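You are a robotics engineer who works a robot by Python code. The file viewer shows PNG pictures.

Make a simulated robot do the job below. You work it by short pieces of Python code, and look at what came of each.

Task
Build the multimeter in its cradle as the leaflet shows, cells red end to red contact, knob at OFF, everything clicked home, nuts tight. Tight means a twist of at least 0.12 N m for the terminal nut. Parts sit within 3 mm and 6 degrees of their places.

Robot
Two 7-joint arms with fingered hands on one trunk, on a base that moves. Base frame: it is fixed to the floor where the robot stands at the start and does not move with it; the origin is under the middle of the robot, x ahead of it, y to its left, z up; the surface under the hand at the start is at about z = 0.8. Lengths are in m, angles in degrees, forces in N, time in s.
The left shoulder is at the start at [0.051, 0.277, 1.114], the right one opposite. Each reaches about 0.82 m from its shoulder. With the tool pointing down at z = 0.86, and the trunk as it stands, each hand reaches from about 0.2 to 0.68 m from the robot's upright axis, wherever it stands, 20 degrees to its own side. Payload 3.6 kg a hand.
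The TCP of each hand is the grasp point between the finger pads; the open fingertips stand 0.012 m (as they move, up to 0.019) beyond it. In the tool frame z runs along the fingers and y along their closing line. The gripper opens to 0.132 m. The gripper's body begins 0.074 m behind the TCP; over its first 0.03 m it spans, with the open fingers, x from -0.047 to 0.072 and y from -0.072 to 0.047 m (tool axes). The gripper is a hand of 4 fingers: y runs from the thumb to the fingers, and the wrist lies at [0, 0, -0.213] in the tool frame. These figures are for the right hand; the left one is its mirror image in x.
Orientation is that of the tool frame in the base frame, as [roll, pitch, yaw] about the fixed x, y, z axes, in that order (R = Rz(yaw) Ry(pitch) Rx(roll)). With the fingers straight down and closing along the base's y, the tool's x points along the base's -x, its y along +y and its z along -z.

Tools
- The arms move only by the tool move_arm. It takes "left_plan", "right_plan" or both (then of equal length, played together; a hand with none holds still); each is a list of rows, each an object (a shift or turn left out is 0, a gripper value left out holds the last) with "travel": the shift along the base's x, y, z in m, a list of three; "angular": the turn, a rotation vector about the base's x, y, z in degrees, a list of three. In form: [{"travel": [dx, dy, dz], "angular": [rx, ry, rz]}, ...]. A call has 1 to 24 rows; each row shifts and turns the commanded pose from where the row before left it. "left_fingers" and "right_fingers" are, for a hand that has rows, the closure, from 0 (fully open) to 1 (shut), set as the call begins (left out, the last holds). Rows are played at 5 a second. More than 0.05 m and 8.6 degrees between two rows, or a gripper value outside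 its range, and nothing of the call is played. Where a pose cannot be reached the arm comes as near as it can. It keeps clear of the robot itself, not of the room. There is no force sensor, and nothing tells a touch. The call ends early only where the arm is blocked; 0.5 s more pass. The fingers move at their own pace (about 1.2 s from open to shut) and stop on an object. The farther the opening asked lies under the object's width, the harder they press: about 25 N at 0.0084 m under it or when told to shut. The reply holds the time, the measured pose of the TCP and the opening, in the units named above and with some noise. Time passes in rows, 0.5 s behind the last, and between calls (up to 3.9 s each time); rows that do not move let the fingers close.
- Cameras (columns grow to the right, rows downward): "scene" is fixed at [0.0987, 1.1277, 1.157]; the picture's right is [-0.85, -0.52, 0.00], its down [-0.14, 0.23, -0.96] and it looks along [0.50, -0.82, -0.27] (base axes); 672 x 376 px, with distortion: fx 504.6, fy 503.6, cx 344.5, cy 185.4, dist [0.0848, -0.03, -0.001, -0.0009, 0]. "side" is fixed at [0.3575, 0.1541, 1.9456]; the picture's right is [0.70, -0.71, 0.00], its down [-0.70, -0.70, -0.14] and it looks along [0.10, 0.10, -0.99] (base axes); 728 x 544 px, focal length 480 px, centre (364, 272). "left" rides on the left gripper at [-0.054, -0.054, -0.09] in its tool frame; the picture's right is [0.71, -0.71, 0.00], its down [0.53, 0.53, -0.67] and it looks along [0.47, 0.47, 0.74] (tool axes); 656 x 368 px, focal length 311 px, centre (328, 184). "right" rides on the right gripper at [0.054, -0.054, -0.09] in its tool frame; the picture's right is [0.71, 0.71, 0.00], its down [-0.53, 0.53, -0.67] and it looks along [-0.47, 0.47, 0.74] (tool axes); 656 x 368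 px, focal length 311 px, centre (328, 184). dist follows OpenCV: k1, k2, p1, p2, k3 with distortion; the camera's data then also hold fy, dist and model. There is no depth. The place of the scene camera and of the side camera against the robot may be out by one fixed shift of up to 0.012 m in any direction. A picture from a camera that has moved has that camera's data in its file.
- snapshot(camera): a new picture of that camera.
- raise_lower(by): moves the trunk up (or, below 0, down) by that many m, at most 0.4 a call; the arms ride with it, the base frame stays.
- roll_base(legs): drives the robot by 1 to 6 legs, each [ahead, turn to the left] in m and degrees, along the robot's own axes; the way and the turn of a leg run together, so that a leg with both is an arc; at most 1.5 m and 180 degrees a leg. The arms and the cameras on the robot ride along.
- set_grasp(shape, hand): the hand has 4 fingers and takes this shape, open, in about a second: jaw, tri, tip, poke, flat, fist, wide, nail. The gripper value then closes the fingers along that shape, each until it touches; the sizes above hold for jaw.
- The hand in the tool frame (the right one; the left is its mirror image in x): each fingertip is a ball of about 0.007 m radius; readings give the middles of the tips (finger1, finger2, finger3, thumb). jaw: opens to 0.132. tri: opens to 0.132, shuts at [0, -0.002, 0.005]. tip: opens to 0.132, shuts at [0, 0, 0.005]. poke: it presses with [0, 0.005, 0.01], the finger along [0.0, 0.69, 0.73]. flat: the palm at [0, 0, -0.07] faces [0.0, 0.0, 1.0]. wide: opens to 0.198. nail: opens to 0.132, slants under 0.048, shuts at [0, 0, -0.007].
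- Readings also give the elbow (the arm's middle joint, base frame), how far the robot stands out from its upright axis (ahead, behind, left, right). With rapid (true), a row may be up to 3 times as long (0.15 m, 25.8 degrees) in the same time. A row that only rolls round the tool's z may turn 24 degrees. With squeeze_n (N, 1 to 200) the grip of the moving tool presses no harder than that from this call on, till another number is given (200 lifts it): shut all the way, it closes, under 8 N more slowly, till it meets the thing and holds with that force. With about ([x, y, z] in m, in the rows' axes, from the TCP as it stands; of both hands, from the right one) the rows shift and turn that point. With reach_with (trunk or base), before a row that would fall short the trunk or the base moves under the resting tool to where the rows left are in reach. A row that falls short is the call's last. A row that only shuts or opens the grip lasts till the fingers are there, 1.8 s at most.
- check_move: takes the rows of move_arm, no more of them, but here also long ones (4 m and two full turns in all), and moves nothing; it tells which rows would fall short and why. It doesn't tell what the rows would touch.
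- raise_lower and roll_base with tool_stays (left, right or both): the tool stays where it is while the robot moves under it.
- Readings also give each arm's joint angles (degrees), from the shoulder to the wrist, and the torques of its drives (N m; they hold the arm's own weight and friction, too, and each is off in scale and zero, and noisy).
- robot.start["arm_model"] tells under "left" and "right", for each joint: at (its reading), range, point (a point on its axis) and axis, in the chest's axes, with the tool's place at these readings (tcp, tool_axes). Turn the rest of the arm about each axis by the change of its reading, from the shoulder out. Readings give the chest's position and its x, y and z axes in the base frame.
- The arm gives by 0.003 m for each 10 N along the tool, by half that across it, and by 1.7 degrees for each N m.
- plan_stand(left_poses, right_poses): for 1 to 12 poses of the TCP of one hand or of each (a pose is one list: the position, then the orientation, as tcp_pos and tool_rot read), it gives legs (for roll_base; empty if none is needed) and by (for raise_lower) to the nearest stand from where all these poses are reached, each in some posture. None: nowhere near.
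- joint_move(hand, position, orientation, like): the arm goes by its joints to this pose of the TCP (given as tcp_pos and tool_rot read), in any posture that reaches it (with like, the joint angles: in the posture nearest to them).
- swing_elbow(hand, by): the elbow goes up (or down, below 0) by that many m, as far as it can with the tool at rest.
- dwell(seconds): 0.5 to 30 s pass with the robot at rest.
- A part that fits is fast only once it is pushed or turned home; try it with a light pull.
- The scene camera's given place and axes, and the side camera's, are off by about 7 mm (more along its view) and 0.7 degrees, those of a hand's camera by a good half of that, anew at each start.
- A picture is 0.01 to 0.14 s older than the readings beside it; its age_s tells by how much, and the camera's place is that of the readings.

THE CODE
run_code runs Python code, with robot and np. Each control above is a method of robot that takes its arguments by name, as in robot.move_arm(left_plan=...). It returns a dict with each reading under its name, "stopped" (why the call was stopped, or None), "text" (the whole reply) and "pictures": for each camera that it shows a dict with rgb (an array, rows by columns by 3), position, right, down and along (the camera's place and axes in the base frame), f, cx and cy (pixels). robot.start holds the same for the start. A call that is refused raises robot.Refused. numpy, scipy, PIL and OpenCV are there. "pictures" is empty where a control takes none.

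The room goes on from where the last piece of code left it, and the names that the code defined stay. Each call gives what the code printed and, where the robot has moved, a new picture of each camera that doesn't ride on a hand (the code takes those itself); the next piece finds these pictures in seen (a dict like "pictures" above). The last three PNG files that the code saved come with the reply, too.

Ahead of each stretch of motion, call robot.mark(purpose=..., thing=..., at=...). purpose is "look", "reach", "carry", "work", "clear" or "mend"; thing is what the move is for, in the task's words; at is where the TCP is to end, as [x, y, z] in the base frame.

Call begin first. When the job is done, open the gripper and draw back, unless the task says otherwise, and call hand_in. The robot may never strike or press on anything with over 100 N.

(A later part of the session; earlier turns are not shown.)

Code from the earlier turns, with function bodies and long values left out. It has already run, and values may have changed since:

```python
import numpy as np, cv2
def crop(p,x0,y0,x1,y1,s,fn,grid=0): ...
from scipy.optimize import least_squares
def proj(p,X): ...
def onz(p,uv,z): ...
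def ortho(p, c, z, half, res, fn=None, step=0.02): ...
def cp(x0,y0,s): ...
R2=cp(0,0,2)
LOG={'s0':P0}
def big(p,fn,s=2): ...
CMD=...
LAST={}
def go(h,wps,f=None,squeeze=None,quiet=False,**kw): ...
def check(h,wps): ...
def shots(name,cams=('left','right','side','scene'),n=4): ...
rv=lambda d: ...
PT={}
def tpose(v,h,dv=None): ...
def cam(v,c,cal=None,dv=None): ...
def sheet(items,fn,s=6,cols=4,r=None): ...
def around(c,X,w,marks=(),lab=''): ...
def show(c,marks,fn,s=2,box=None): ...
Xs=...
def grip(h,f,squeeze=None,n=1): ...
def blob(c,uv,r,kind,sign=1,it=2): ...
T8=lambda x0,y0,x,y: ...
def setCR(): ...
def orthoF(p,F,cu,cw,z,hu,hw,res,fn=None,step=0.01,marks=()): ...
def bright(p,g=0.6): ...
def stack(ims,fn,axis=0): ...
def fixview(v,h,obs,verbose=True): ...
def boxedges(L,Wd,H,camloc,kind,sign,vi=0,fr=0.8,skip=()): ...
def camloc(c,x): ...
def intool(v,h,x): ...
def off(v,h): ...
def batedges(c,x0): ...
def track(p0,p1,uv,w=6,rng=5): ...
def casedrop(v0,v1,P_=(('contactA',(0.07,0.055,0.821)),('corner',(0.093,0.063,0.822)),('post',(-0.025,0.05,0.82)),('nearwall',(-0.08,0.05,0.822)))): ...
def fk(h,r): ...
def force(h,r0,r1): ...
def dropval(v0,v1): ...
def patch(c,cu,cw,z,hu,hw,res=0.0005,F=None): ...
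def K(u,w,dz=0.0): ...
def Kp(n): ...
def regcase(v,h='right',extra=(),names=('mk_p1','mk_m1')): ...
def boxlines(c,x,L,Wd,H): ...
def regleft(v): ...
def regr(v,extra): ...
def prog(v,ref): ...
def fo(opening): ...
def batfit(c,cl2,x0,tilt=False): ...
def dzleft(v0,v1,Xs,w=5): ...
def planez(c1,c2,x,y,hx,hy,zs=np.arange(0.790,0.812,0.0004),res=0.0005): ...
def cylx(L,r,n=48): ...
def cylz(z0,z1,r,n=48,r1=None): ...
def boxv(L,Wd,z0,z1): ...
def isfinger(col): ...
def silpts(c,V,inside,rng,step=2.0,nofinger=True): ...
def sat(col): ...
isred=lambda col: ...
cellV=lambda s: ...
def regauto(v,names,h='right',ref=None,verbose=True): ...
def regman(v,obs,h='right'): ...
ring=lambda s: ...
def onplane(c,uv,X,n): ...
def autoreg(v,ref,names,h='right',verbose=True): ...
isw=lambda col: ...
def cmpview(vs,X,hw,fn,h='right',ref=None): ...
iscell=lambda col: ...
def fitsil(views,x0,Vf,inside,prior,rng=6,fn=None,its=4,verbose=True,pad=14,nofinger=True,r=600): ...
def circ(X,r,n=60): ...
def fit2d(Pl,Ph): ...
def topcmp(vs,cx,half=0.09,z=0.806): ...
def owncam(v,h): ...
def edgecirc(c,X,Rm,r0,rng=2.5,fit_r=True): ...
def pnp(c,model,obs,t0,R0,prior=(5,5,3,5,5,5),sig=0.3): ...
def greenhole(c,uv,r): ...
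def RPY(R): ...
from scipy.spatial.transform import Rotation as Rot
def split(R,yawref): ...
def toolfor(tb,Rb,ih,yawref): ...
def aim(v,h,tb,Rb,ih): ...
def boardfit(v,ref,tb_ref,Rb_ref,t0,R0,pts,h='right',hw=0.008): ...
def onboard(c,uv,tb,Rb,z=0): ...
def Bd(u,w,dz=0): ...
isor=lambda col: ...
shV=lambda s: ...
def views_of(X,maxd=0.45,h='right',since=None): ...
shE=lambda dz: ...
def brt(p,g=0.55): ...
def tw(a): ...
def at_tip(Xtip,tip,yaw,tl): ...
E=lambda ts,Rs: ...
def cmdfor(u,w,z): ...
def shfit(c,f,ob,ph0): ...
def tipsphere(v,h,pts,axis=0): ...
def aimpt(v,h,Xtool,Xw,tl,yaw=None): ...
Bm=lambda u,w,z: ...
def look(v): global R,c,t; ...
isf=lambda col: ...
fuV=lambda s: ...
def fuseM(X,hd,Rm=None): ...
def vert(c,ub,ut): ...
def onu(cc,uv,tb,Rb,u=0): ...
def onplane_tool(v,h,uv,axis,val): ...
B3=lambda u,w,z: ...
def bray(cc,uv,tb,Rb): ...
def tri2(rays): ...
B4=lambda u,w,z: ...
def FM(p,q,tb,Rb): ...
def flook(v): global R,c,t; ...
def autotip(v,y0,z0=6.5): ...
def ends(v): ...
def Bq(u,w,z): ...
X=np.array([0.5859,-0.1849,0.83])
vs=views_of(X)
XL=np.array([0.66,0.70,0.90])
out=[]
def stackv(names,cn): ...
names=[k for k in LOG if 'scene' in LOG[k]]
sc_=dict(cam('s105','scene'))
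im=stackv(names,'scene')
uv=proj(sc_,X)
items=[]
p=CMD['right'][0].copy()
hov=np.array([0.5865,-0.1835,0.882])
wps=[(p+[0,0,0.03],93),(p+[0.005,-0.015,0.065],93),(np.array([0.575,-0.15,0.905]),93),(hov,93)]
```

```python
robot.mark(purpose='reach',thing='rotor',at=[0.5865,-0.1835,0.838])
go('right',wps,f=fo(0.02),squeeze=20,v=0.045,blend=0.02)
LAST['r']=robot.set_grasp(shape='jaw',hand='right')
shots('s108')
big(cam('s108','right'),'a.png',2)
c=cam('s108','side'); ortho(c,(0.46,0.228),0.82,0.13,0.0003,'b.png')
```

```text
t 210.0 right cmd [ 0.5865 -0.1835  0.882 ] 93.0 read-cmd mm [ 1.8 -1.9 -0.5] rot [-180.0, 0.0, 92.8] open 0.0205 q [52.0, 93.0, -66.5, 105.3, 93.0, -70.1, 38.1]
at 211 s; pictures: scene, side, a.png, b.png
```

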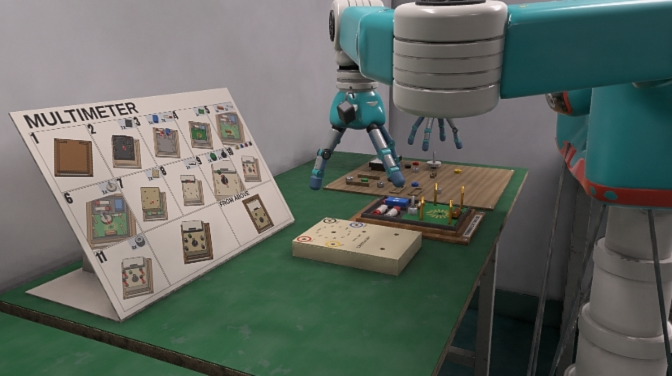

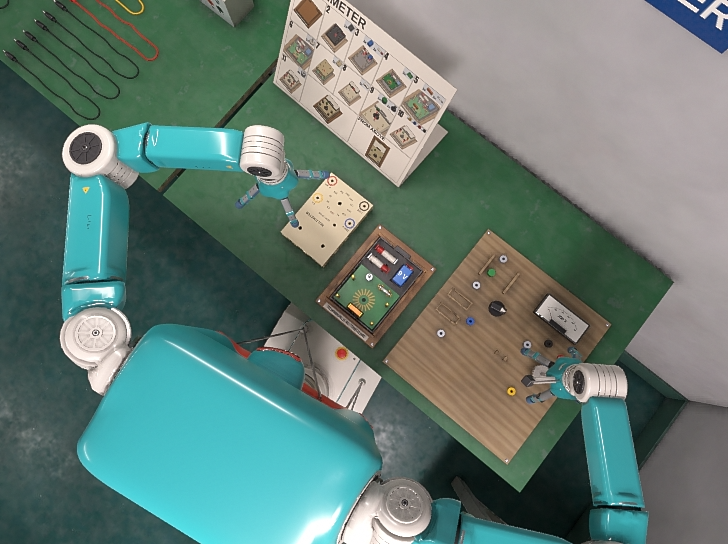

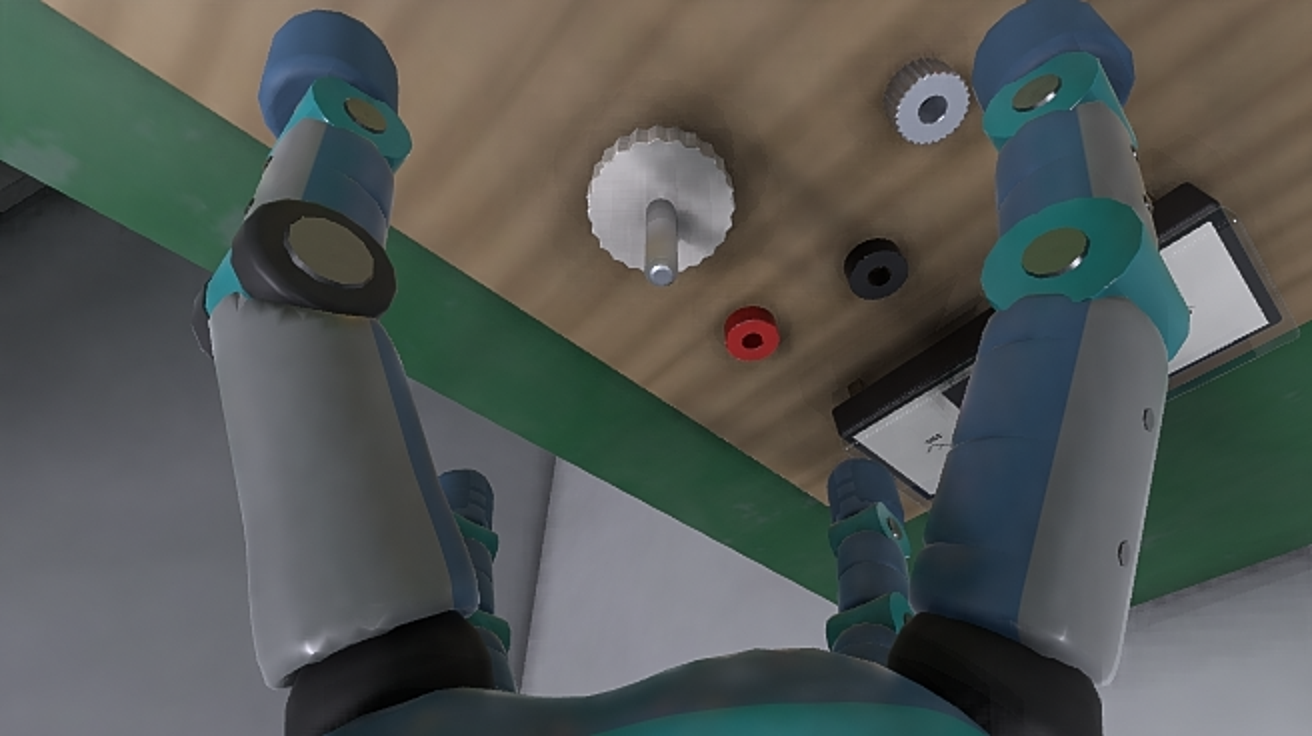

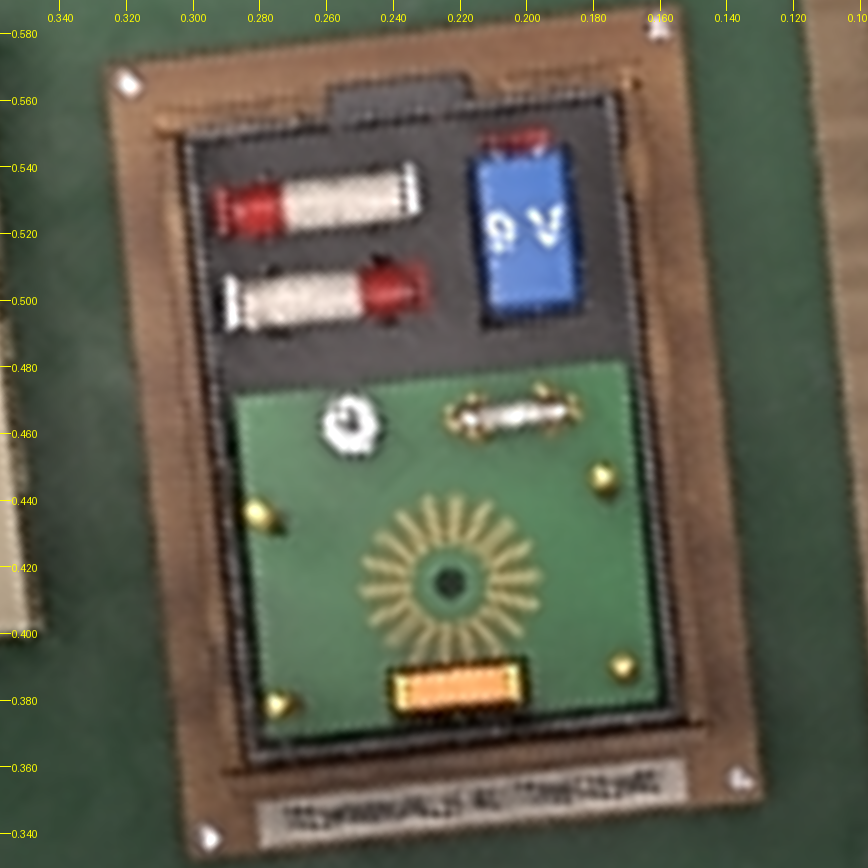

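```python
v='s108'
c=cam(v,'right')
sheet([(c,(285,55,375,150),[],'rot'),(c,(355,140,405,190),[],'R'),(c,(415,110,465,160),[],'K'),(c,(440,25,490,75),[],'D')],'a.png',s=8,cols=2)
regman(v,{'rot_tip':(661,274),'nutD':(932,108),'colK':(878,275),'colR':(752,341)})
print(off(v,'right'))
```

```text
view s108 right [-0.32  0.04 -1.13 -0.    0.03  0.01] res [ 0.1  0.2 -0.   0.1 -0.4 -0.2  0.2 -0.4]
[ 0.0013 -0.0013 -0.0014]
at 211 s; pictures: a.png
```

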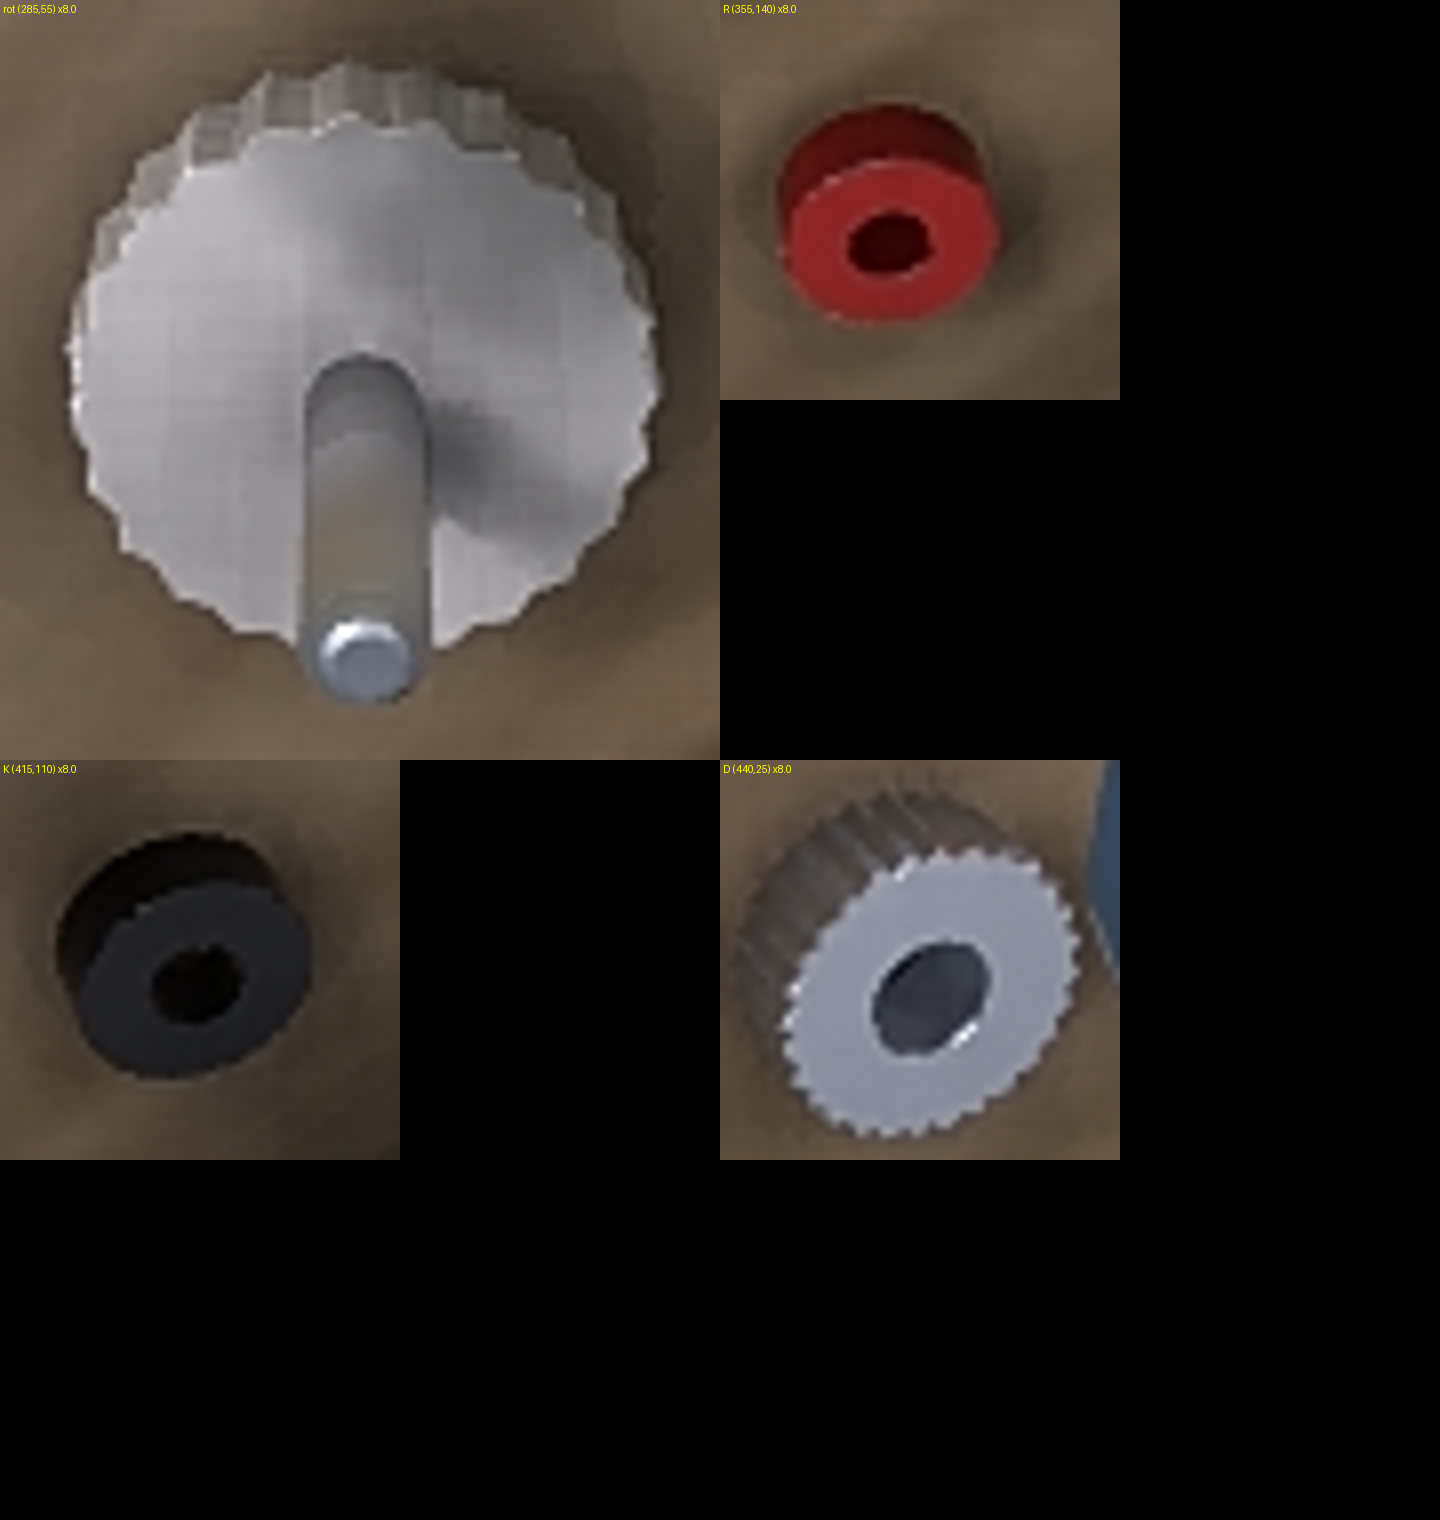

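```python
c=cam(v,'right')
q=cp(285,55,8)
tip=PT['rot_tip']
top_pts=[(70,370),(120,250),(190,170),(350,118),(520,165),(620,270),(658,380),(645,460),(575,578),(520,615),(240,630),(125,548),(90,490)]
bot_pts=[(350,63),(272,73),(430,70),(500,92),(200,112),(565,132)]
base_pts=[(305,405),(365,353),(427,405)]
def fitc(pts,xy=None):
    def f(x):
        out=[]
        for p_ in pts:
            X=onz(c,q(*p_),x[0]); out.append((np.hypot(X[0]-tip[0],X[1]-tip[1])-x[1])*1000)
        return out
    r_=least_squares(f,[0.82,0.02],x_scale=0.001); return r_.x,np.round(r_.fun,2)
print(fitc(top_pts)); print(fitc(base_pts))
zt=fitc(top_pts)[0]
for p_ in bot_pts:
    from scipy.optimize import brentq
    print(round(brentq(lambda z: np.hypot(*(onz(c,q(*p_),z)[:2]-tip[:2]))-0.0205,0.79,0.83),4),end=' ')
print('shaft w',np.linalg.norm(onz(c,q(298,650),0.850)-onz(c,q(433,650),0.850)))
```

```text
(array([0.8227, 0.0194]), array([ 0.07, -0.32,  0.22,  0.25, -0.13, -0.33,  0.14, -0.02,  0.25, -0.  , -0.25,  0.06,  0.06]))
(array([0.8226, 0.0041]), array([-0.2 ,  0.01,  0.19]))
0.8159 0.8153 0.8159 0.8157 0.8166 0.8153 shaft w 0.00792243816074781
at 211 s; pictures: none, as the robot has not moved
```

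```python
o_=off(v,'right')
g=np.array([tip[0],tip[1],0.838])-o_
robot.mark(purpose='reach',thing='rotor',at=g.tolist())
go('right',[(g+[0,0,0.02],93),(g,93)],f=fo(0.024),squeeze=15,n=5)
shots('s109',('right','scene'))
big(cam('s109','right'),'a.png',2)
print(LAST['r']['right_fingertips'])
```

```text
t 212.3 right cmd [ 0.5847 -0.1836  0.8394] 93.0 read-cmd mm [ 0.8 -0.4 -1.5] rot [-180.0, 0.1, 92.8] open 0.0559 q [49.4, 89.6, -70.0, 103.6, 89.2, -64.9, 39.3]
[[0.0294, 0.0, 0.007], [0.0004, 0.0298, 0.0065], [-0.0315, 0.0, 0.0064], [0.0003, -0.0401, 0.0066]]
at 213 s; pictures: scene, side, a.png
```

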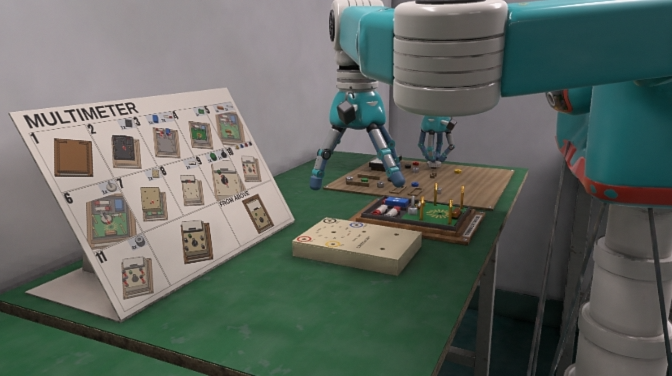

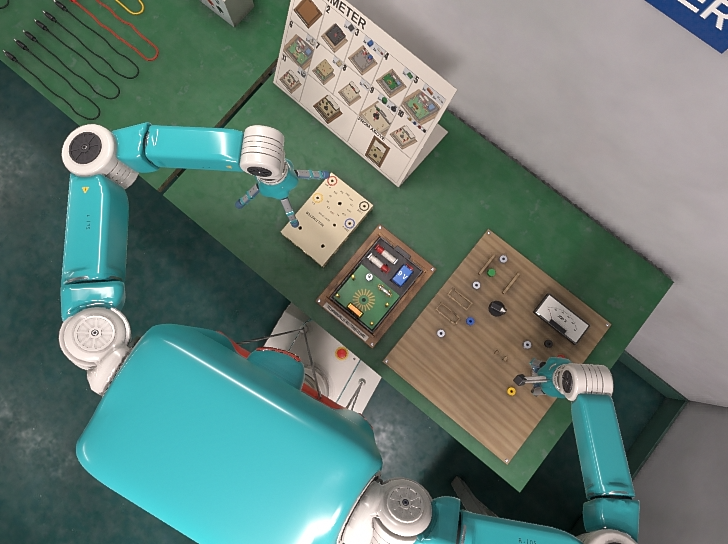

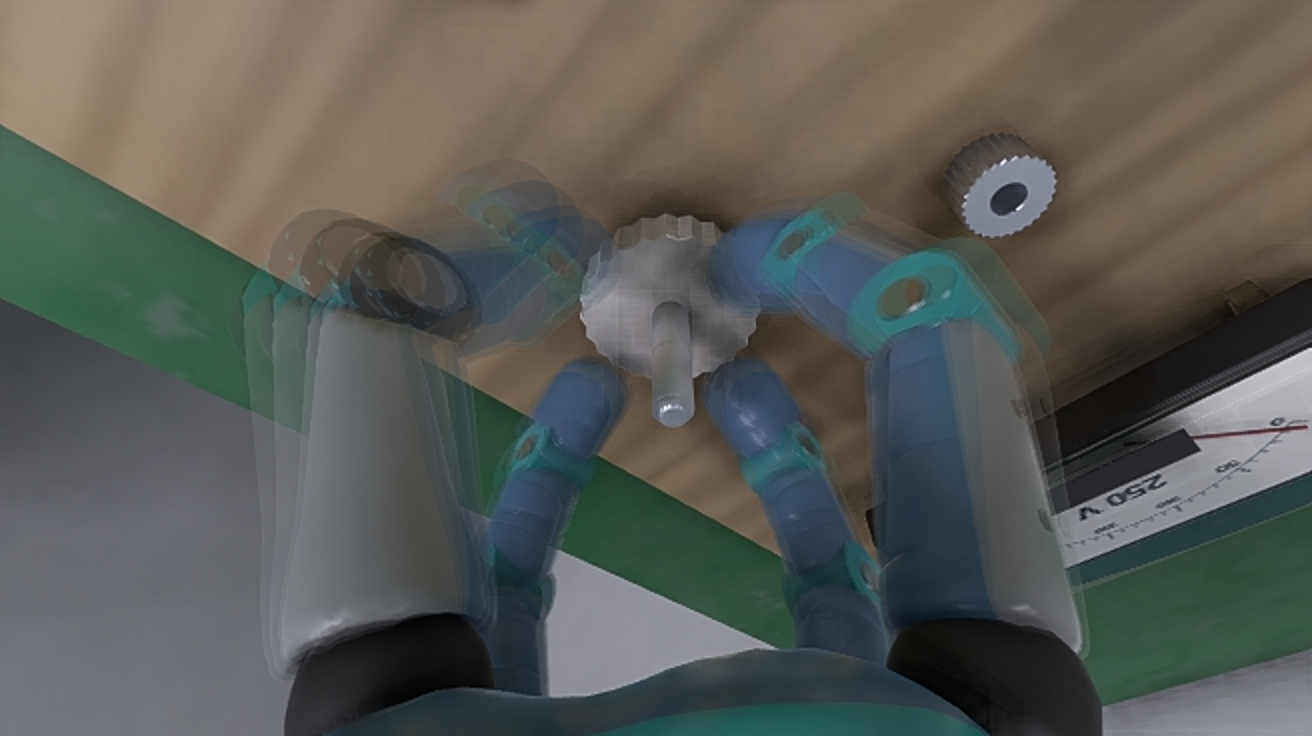

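```python
shots('s110',('right','scene'))
v='s110'
c=cam(v,'right')
big(c,'a.png',2)
t,R=tpose(v,'right')
oc=owncam(v,'right')
print(type(oc))
Xs=onz(c,R2(673,410),0.8524); print('tip seen',Xs,'in tool',intool(v,'right',Xs)*1000 if True else '')
print(LOG[v]['r']['right_fingertips'])
```

```text
<class 'dict'>
Traceback (most recent call last):
  File "code191", line 8, in <module>
    Xs=onz(c,R2(673,410),0.8524); print('tip seen',Xs,'in tool',intool(v,'right',Xs)*1000 if True else '')
                                                                ~~~~~~^^^^^^^^^^^^^^
  File "code35", line 13, in intool
    t,R=tpose(v,h); yaw=np.degrees(np.arctan2(R[1,0],R[0,0])); return R.T@(np.array(x[:3])-t),(x[3]-yaw+180)%360-180
                                                                                               ~^^^
IndexError: index 3 is out of bounds for axis 0 with size 3
at 213 s; pictures: a.png
```

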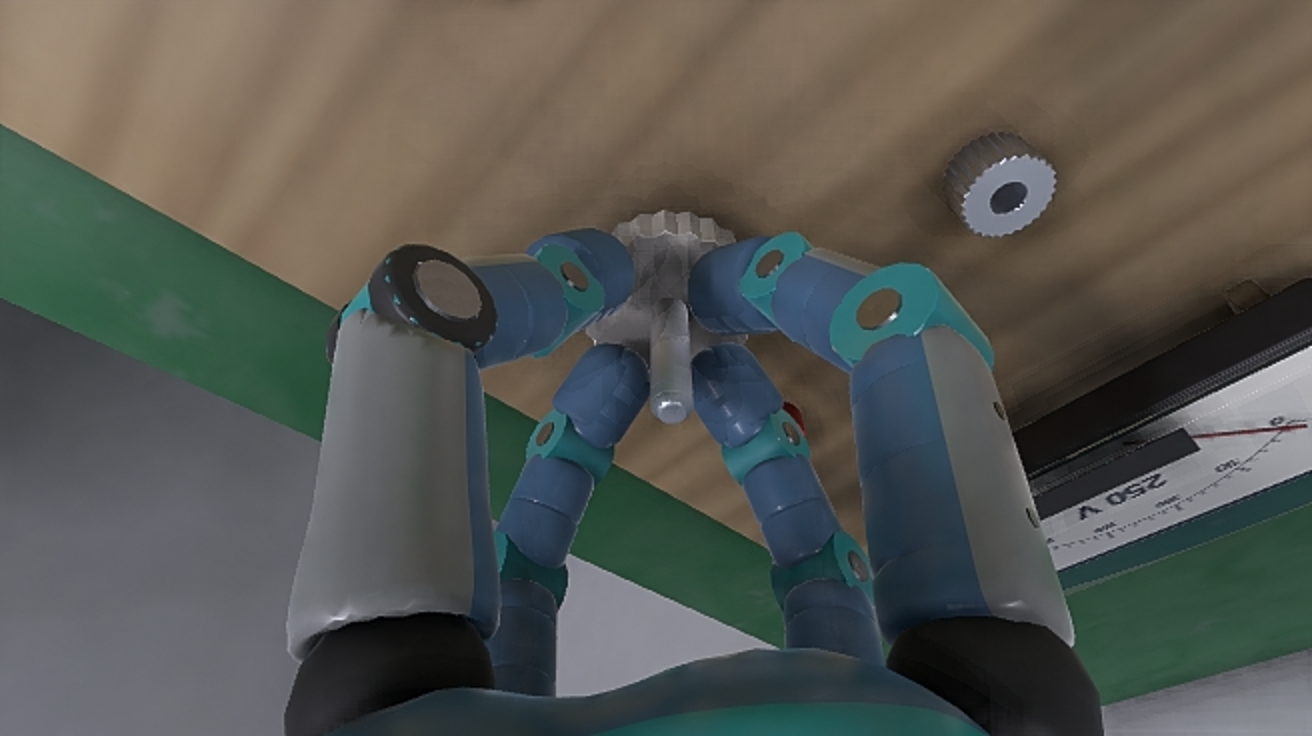

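```python
regman(v,{'nutD':(1008,198)})
c=cam(v,'right'); t,R=tpose(v,'right')
print('tcp',t)
sheet([(c,(295,95,375,220),[proj(c,t+R@np.array([0,0,z])) for z in (-0.0144,0,0.007,0.0153)],'')],'a.png',s=8,cols=1)
Xs=onz(c,R2(670,406),0.8524); print('tip seen',Xs,R.T@(Xs-t)*1000)
print(LOG[v]['r']['right_fingertips'])
```

```text
view s110 right [-0.39 -0.21 -0.24 -0.    0.    0.  ] res [-0.1 -0. ]
tcp [ 0.5847 -0.1844  0.838 ]
tip seen [ 0.5838 -0.1836  0.8524] [  0.8278  -0.9312 -14.3724]
[[0.0294, 0.0, 0.007], [0.0004, 0.0298, 0.0065], [-0.0315, 0.0, 0.0064], [0.0003, -0.0401, 0.0066]]
at 213 s; pictures: a.png
```

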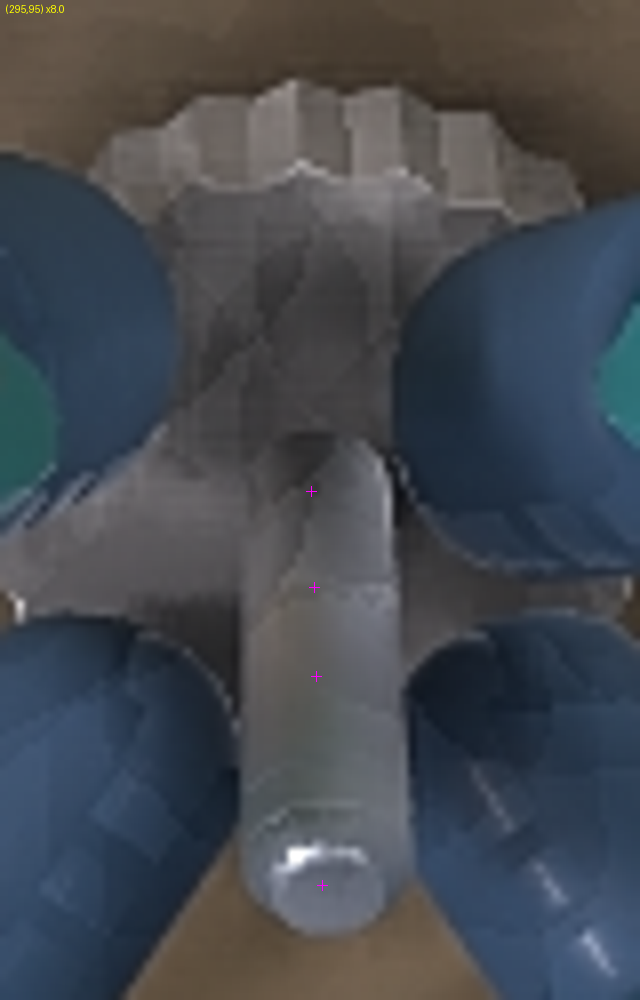

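```python
go('right',[(g+[0,0,0.0007],93)],f=1.0,squeeze=20,n=4)
shots('s111',('right','scene'))
v='s111'
big(cam(v,'right'),'a.png',2)
print(LAST['r']['right_opening'],LAST['r']['right_fingertips'])
```

```text
t 215.2 right cmd [ 0.5847 -0.1836  0.8401] 93.0 read-cmd mm [ 0.4 -0.9 -1.8] rot [179.9, 0.1, 92.8] open 0.003 q [49.5, 89.8, -70.0, 103.6, 89.2, -64.9, 39.2]
0.003 [[0.0069, -0.0002, 0.0049], [-0.0002, 0.0077, 0.0052], [-0.0074, 0.0003, 0.0047], [0.0005, -0.0067, 0.0036]]
at 215 s; pictures: scene, side, a.png
```

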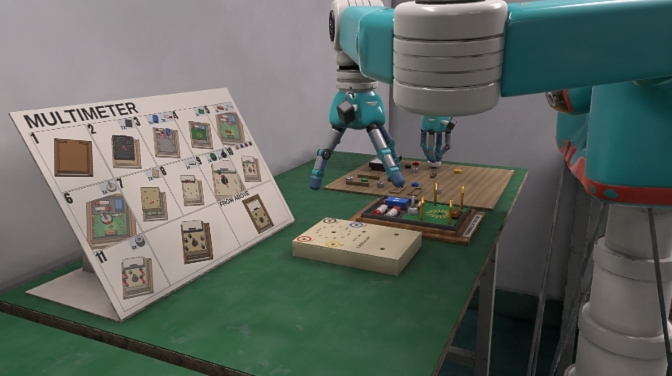

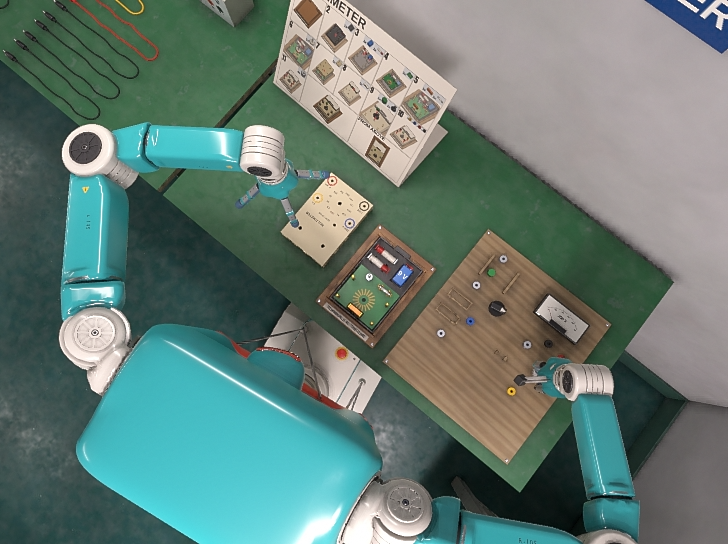

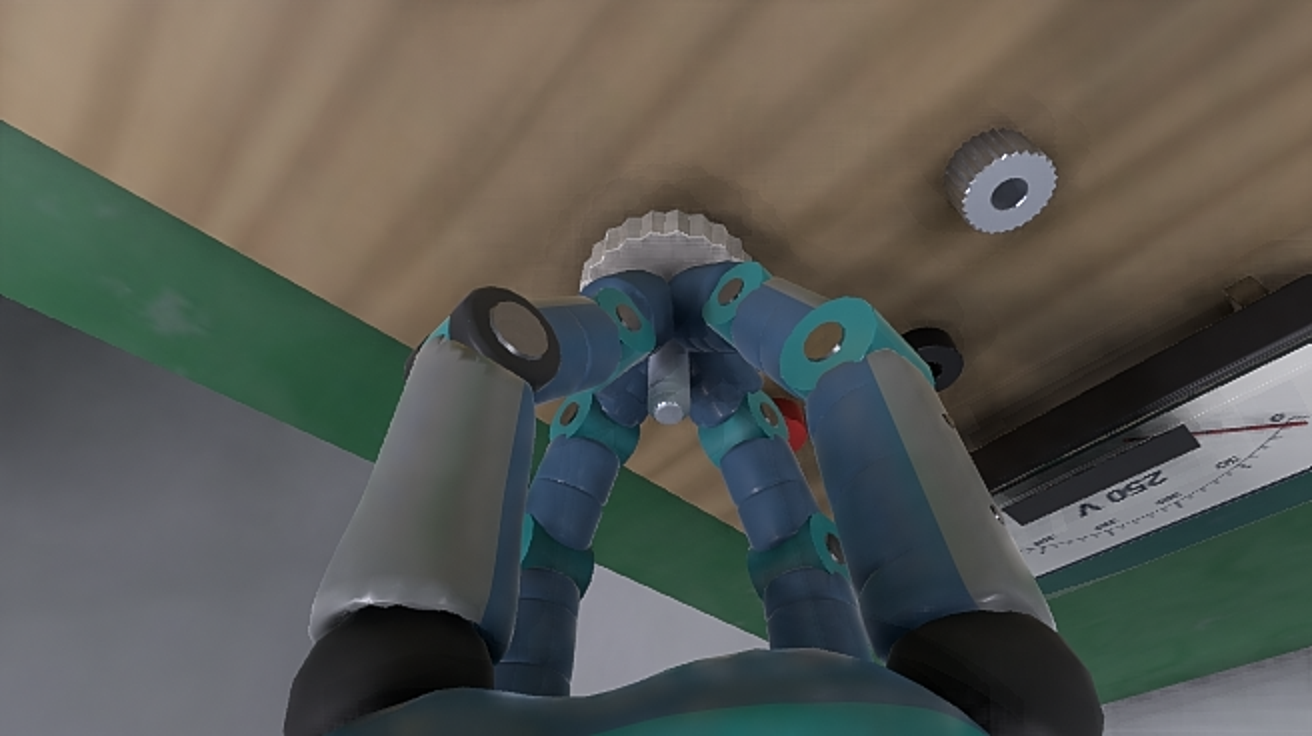

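```python
p=CMD['right'][0].copy()
Hc=Bd(-0.0478,0,0); print(Hc)
hv=np.array([Hc[0]+0.0005,Hc[1]+0.002,0.872])
robot.mark(purpose='carry',thing='rotor',at=[float(Hc[0]),float(Hc[1]),0.846])
go('right',[(p+[0,0,0.02],93)],n=3,quiet=True)
shots('s112',('right','scene'))
big(cam('s112','right'),'a.png',2)
sheet([around(cam('s112','scene'),p+[0,0,0.0],25)],'b.png',s=10,cols=1)
```

```text
[0.4146 0.2224 0.8204]
at 216 s; pictures: scene, side, a.png, b.png
```

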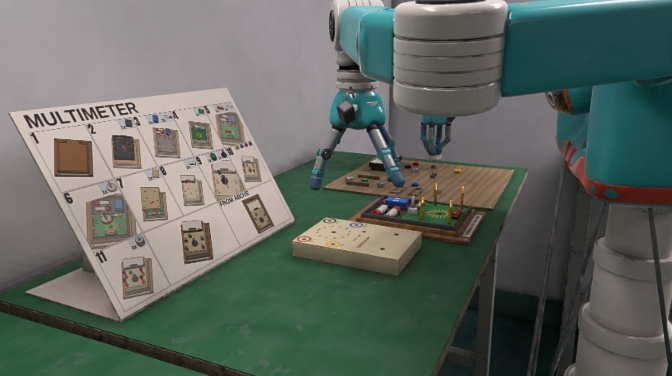

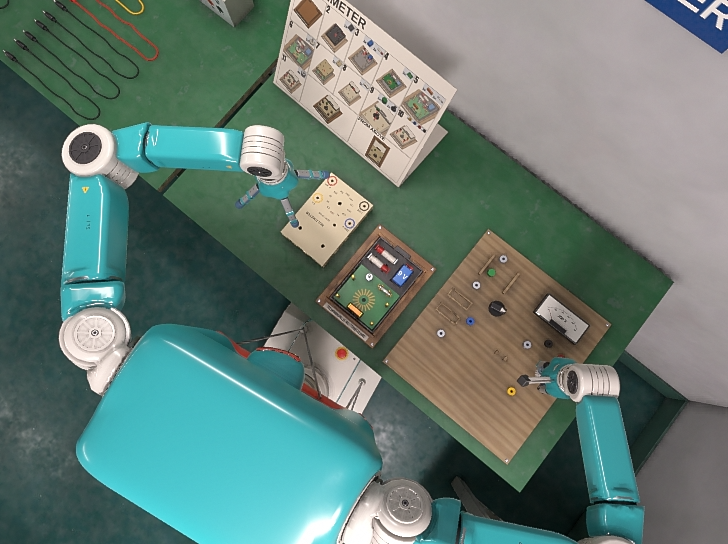

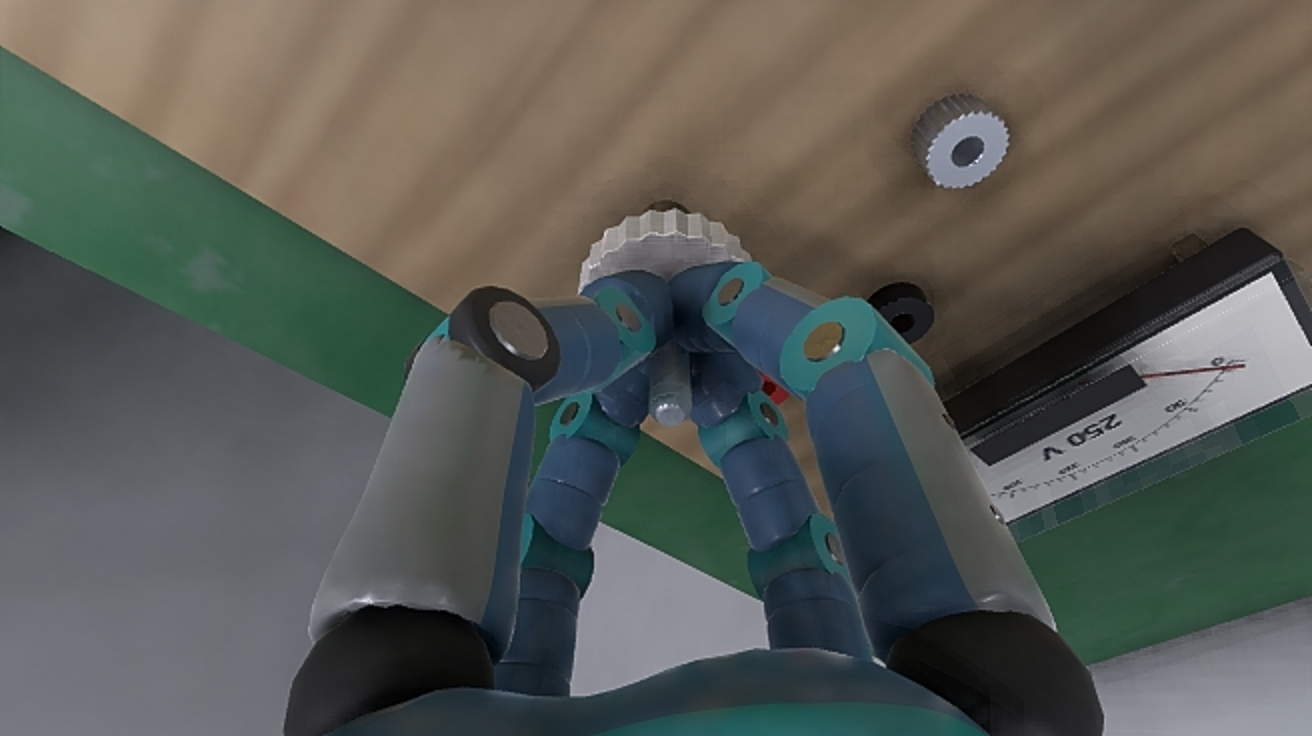

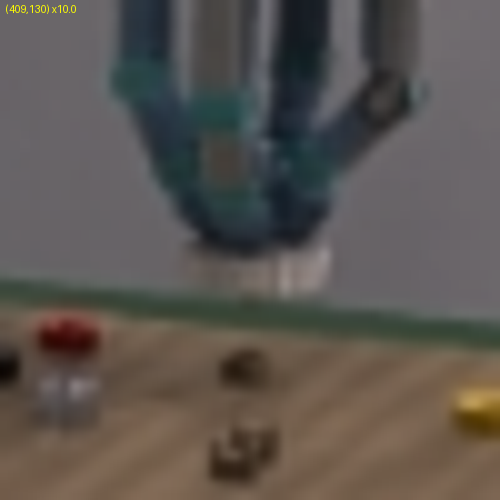

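```python
hv=np.array([Hc[0]+0.0005,Hc[1]+0.002,0.890])
wps=[(np.array([0.575,-0.16,0.915]),93),(np.array([hv[0]+0.005,hv[1]-0.01,0.92]),93),(hv,93)]
print(check('right',wps))
go('right',wps,v=0.045,blend=0.02)
shots('s113')
big(cam('s113','right'),'a.png',2)
sheet([around(cam('s113','scene'),hv+[0,0,-0.03],40)],'b.png',s=10,cols=1)
```

```text
every row is in reach
t 219.4 right cmd [0.4151 0.2244 0.89  ] 93.0 read-cmd mm [ 0.3 -0.6 -1.9] rot [179.9, 0.2, 92.8] open 0.0036 q [76.4, 30.3, -73.6, 114.5, 79.0, -90.7, 111.2]
at 219 s; pictures: scene, side, a.png, b.png
```

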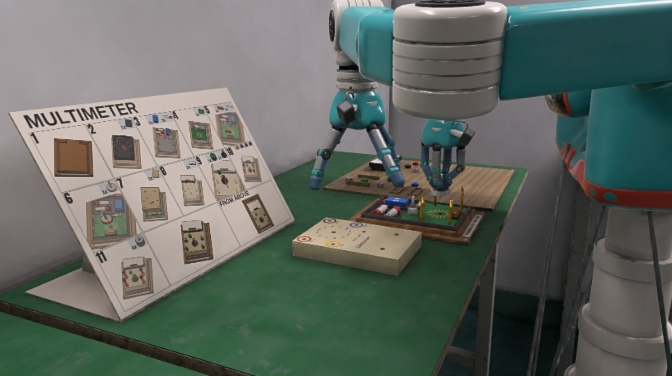

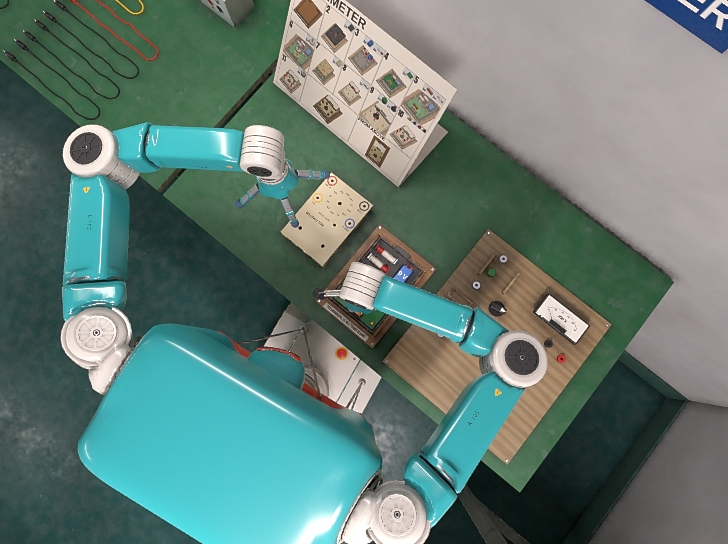

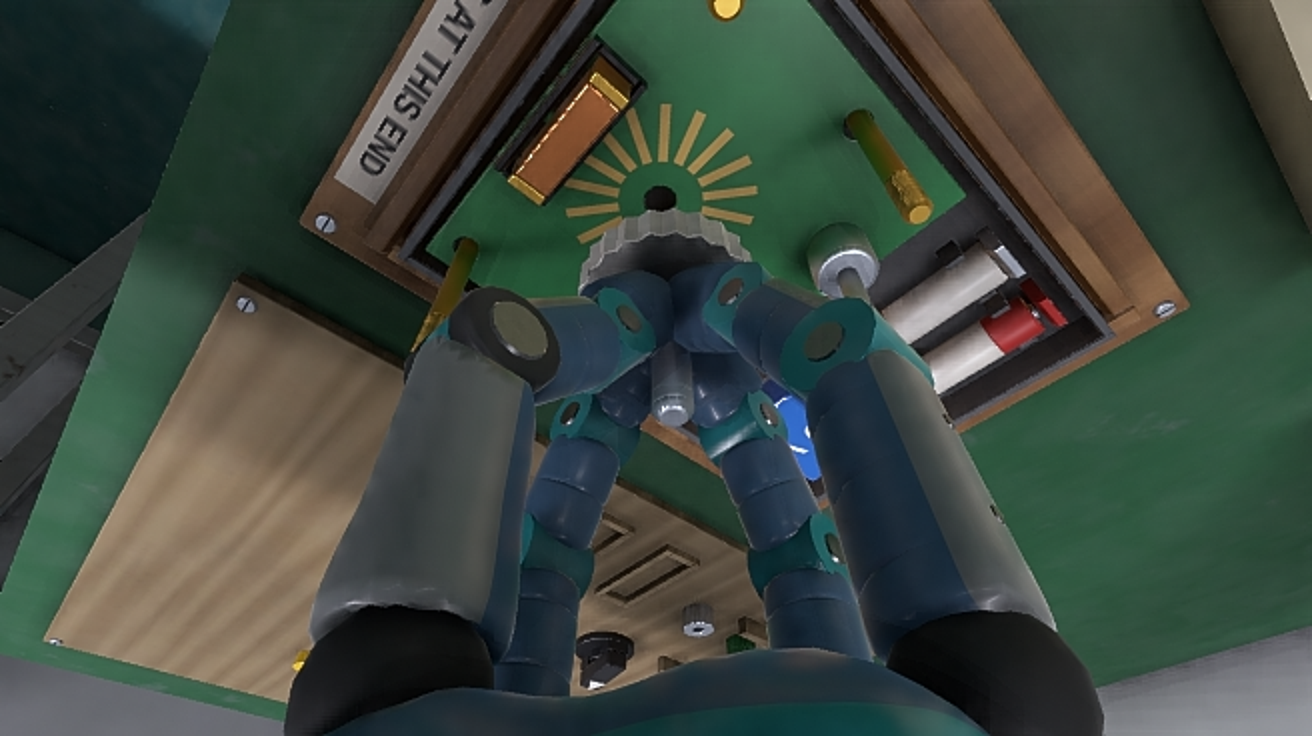

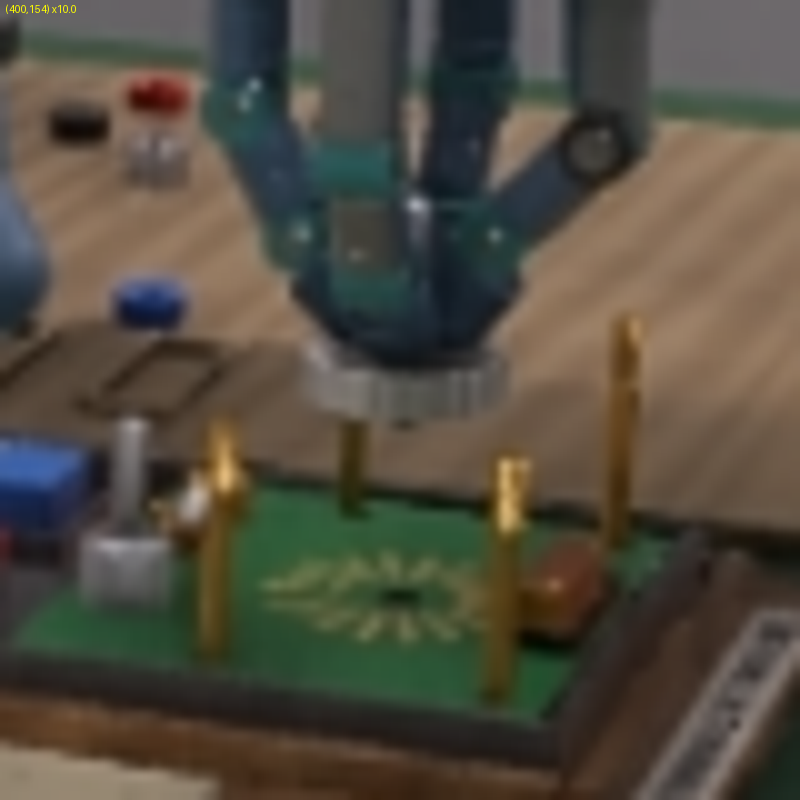

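```python
v='s113'
regman(v,{'cr_nr':(325,224),'cr_fl':(1165,309),'tray_nl':(245,304),'tray_nr':(56,642)})
c=cam(v,'right')
sheet([(c,(285,85,385,160),[],v),(cam('s111','right'),(285,85,385,160),[],'s111'),(c,(310,165,360,220),[],v),(cam('s111','right'),(310,165,360,220),[],'s111')],'a.png',s=8,cols=2)
print(off(v,'right'))
```

```text
view s113 right [ 0.27  0.26 -0.95  0.   -0.   -0.06] res [-0.1  0.  -0.1 -0.1  0.7 -0.  -0.4 -0.2]
[ 0.0005 -0.0003 -0.002 ]
at 219 s; pictures: a.png
```

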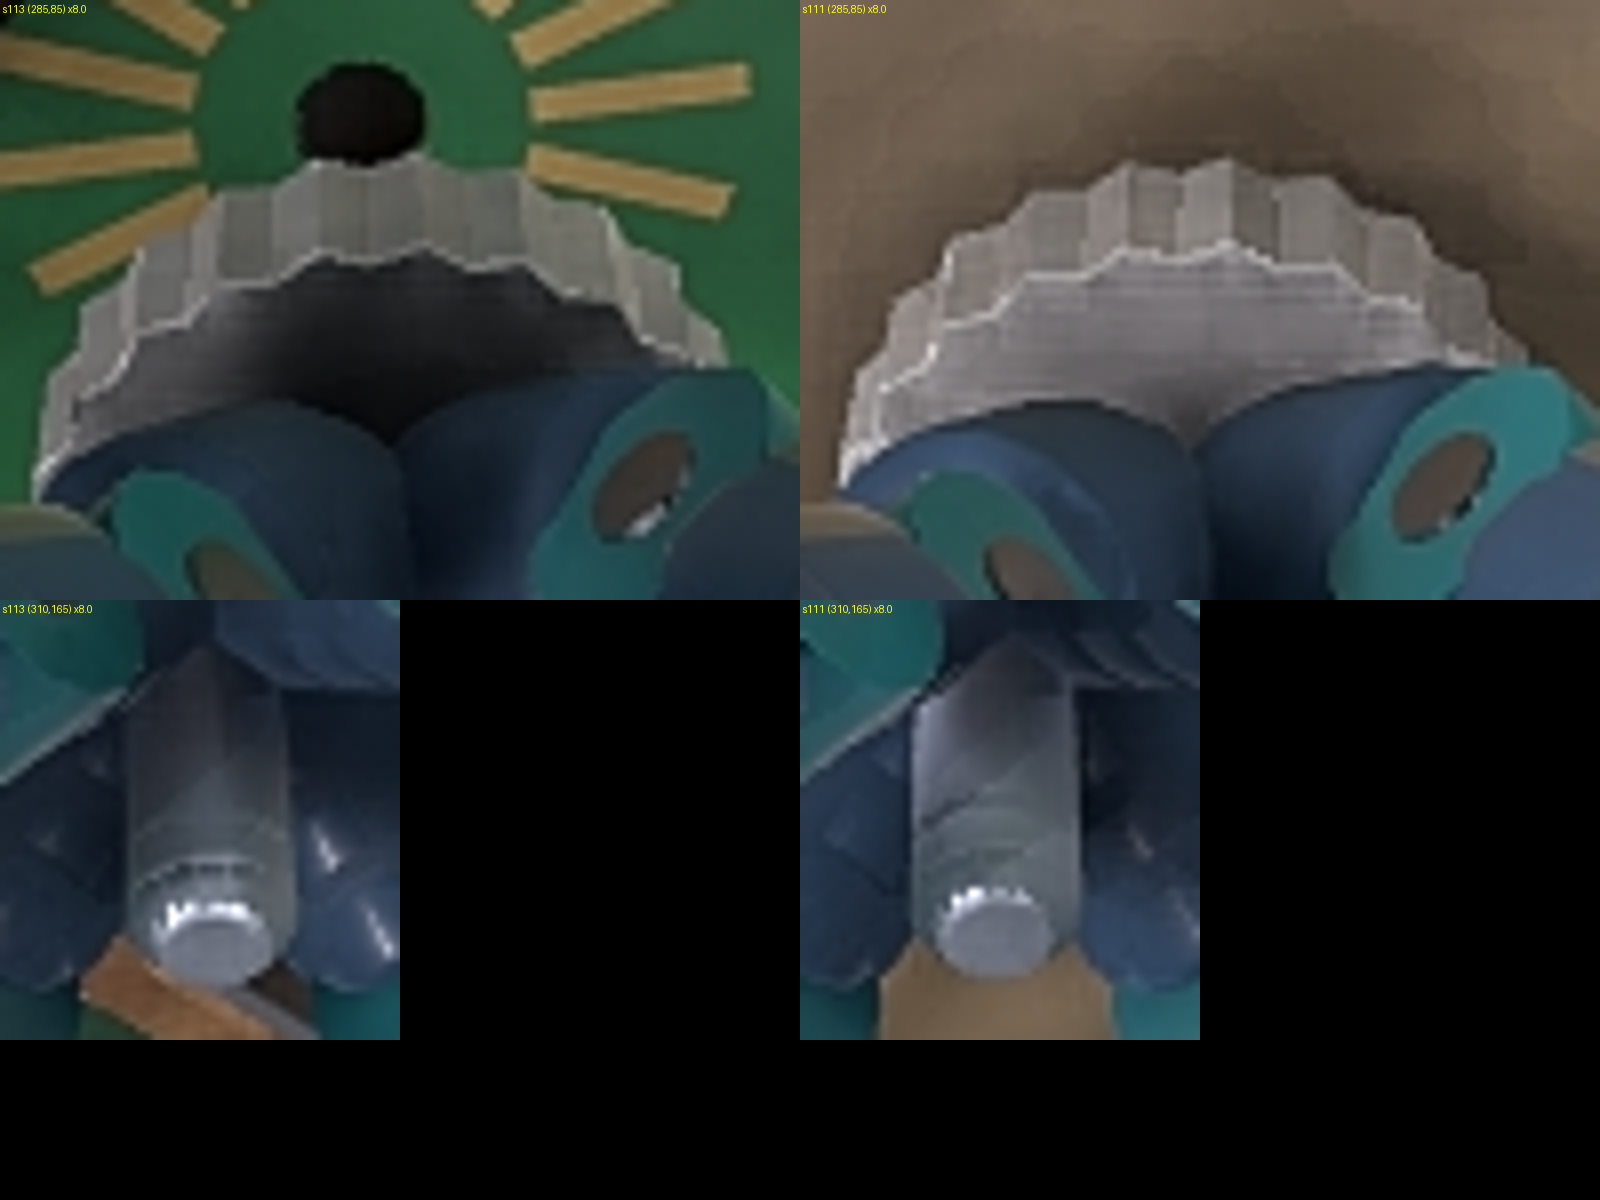

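```python
def rotfit(v,top,bot,tipuv,k0top,k0bot,z0=0.0157,Rt=0.020,th=0.008,Ls=0.0297,free=False):
    c=cam(v,'right'); t,R=tpose(v,'right')
    Fl=np.diag([1,-1,-1.])
    def pose(x):
        Ro=Rot.from_rotvec([x[3],x[4],0]).as_matrix()@Fl
        return np.array(x[:3]),Ro
    def f(x):
        o,Ro=pose(x); out=[]
        RR,TH=(x[6],x[7]) if free else (Rt,th)
        for pts,k0,z in ((top,k0top,0),(bot,k0bot,-TH)):
            for k,uv in enumerate(pts):
                a=x[5]+np.radians(15)*(k+k0)*SG
                out+=list(proj(c,t+R@(o+Ro@np.array([RR*np.cos(a),RR*np.sin(a),z])))-uv)
        out+=list(2*(proj(c,t+R@(o+Ro@np.array([0,0,Ls])))-tipuv))
        ax=Ro[:,2]; g_=o+ax*(0.006-o[2])/ax[2]
        out+=list(g_[:2]/0.002)
        out.append((o[2]-z0)/0.003)
        if free: out+= [(x[6]-0.02)/0.001,(x[7]-0.008)/0.002]
        return np.array(out)
    best=None
    for sg in (1,-1):
        globals()['SG']=sg
        for a0 in (np.pi/4,):
            r_=least_squares(f,[0,0,z0,0,0,a0]+([Rt,th] if free else []),x_scale=[1e-3]*3+[1e-2]*3+([1e-3]*2 if free else []))
            if best is None or r_.cost<best[0].cost: best=(r_,sg)
    r_=best[0]; o,Ro=pose(r_.x)
    print(v,'o',np.round(o*1000,2),'tilt',np.round(np.degrees(r_.x[3:5]),2),'rms',round(np.sqrt(np.mean(r_.fun**2)),2),np.round(r_.x[6:]*1000,2),'stub',np.round((o+Ro@[0,0,-0.016])*1000,2))
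    return o,Ro
q=cp(285,85,8); q2=cp(310,165,8)
top=[q(*p_) for p_ in [(135,335),(212,290),(322,256),(425,248),(528,262),(615,303)]]
bot=[q(*p_) for p_ in [(80,305),(140,235),(222,189),(318,161),(420,155),(520,172),(607,205),(678,262)]]
IHr=rotfit('s113',top,bot,q2(213,345),-3,-4,free=True)
top1=[q(*p_) for p_ in [(140,325),(218,275),(325,250),(428,242),(535,268),(620,305)]]
bot1=[q(*p_) for p_ in [(88,305),(150,238),(228,191),(328,163),(428,159),(528,178),(612,217),(683,275)]]
rotfit('s111',top1,bot1,q2(195,335),-3,-4,free=True)
c=cam('s113','right'); t,R=tpose('s113','right')
Hh=onz(c,q(362,114),0.8204); print('hole',Hh,R.T@(Hh-t)*1000, 'hole d',np.linalg.norm(onz(c,q(297,114),0.8204)-onz(c,q(427,114),0.8204)))
```

```text
s113 o [ 0.47 -0.21 15.87] tilt [3.87 2.96] rms 0.28 [19.9  8.3] stub [ 1.3  -1.29 31.81]
s111 o [ 0.42 -0.21 15.57] tilt [1.25 2.55] rms 0.23 [19.88  7.99] stub [ 1.13 -0.55 31.55]
hole [0.4144 0.2234 0.8204] [-0.4619 -1.1845 67.6211] hole d 0.009063505857155048
at 219 s; pictures: none, as the robot has not moved
```

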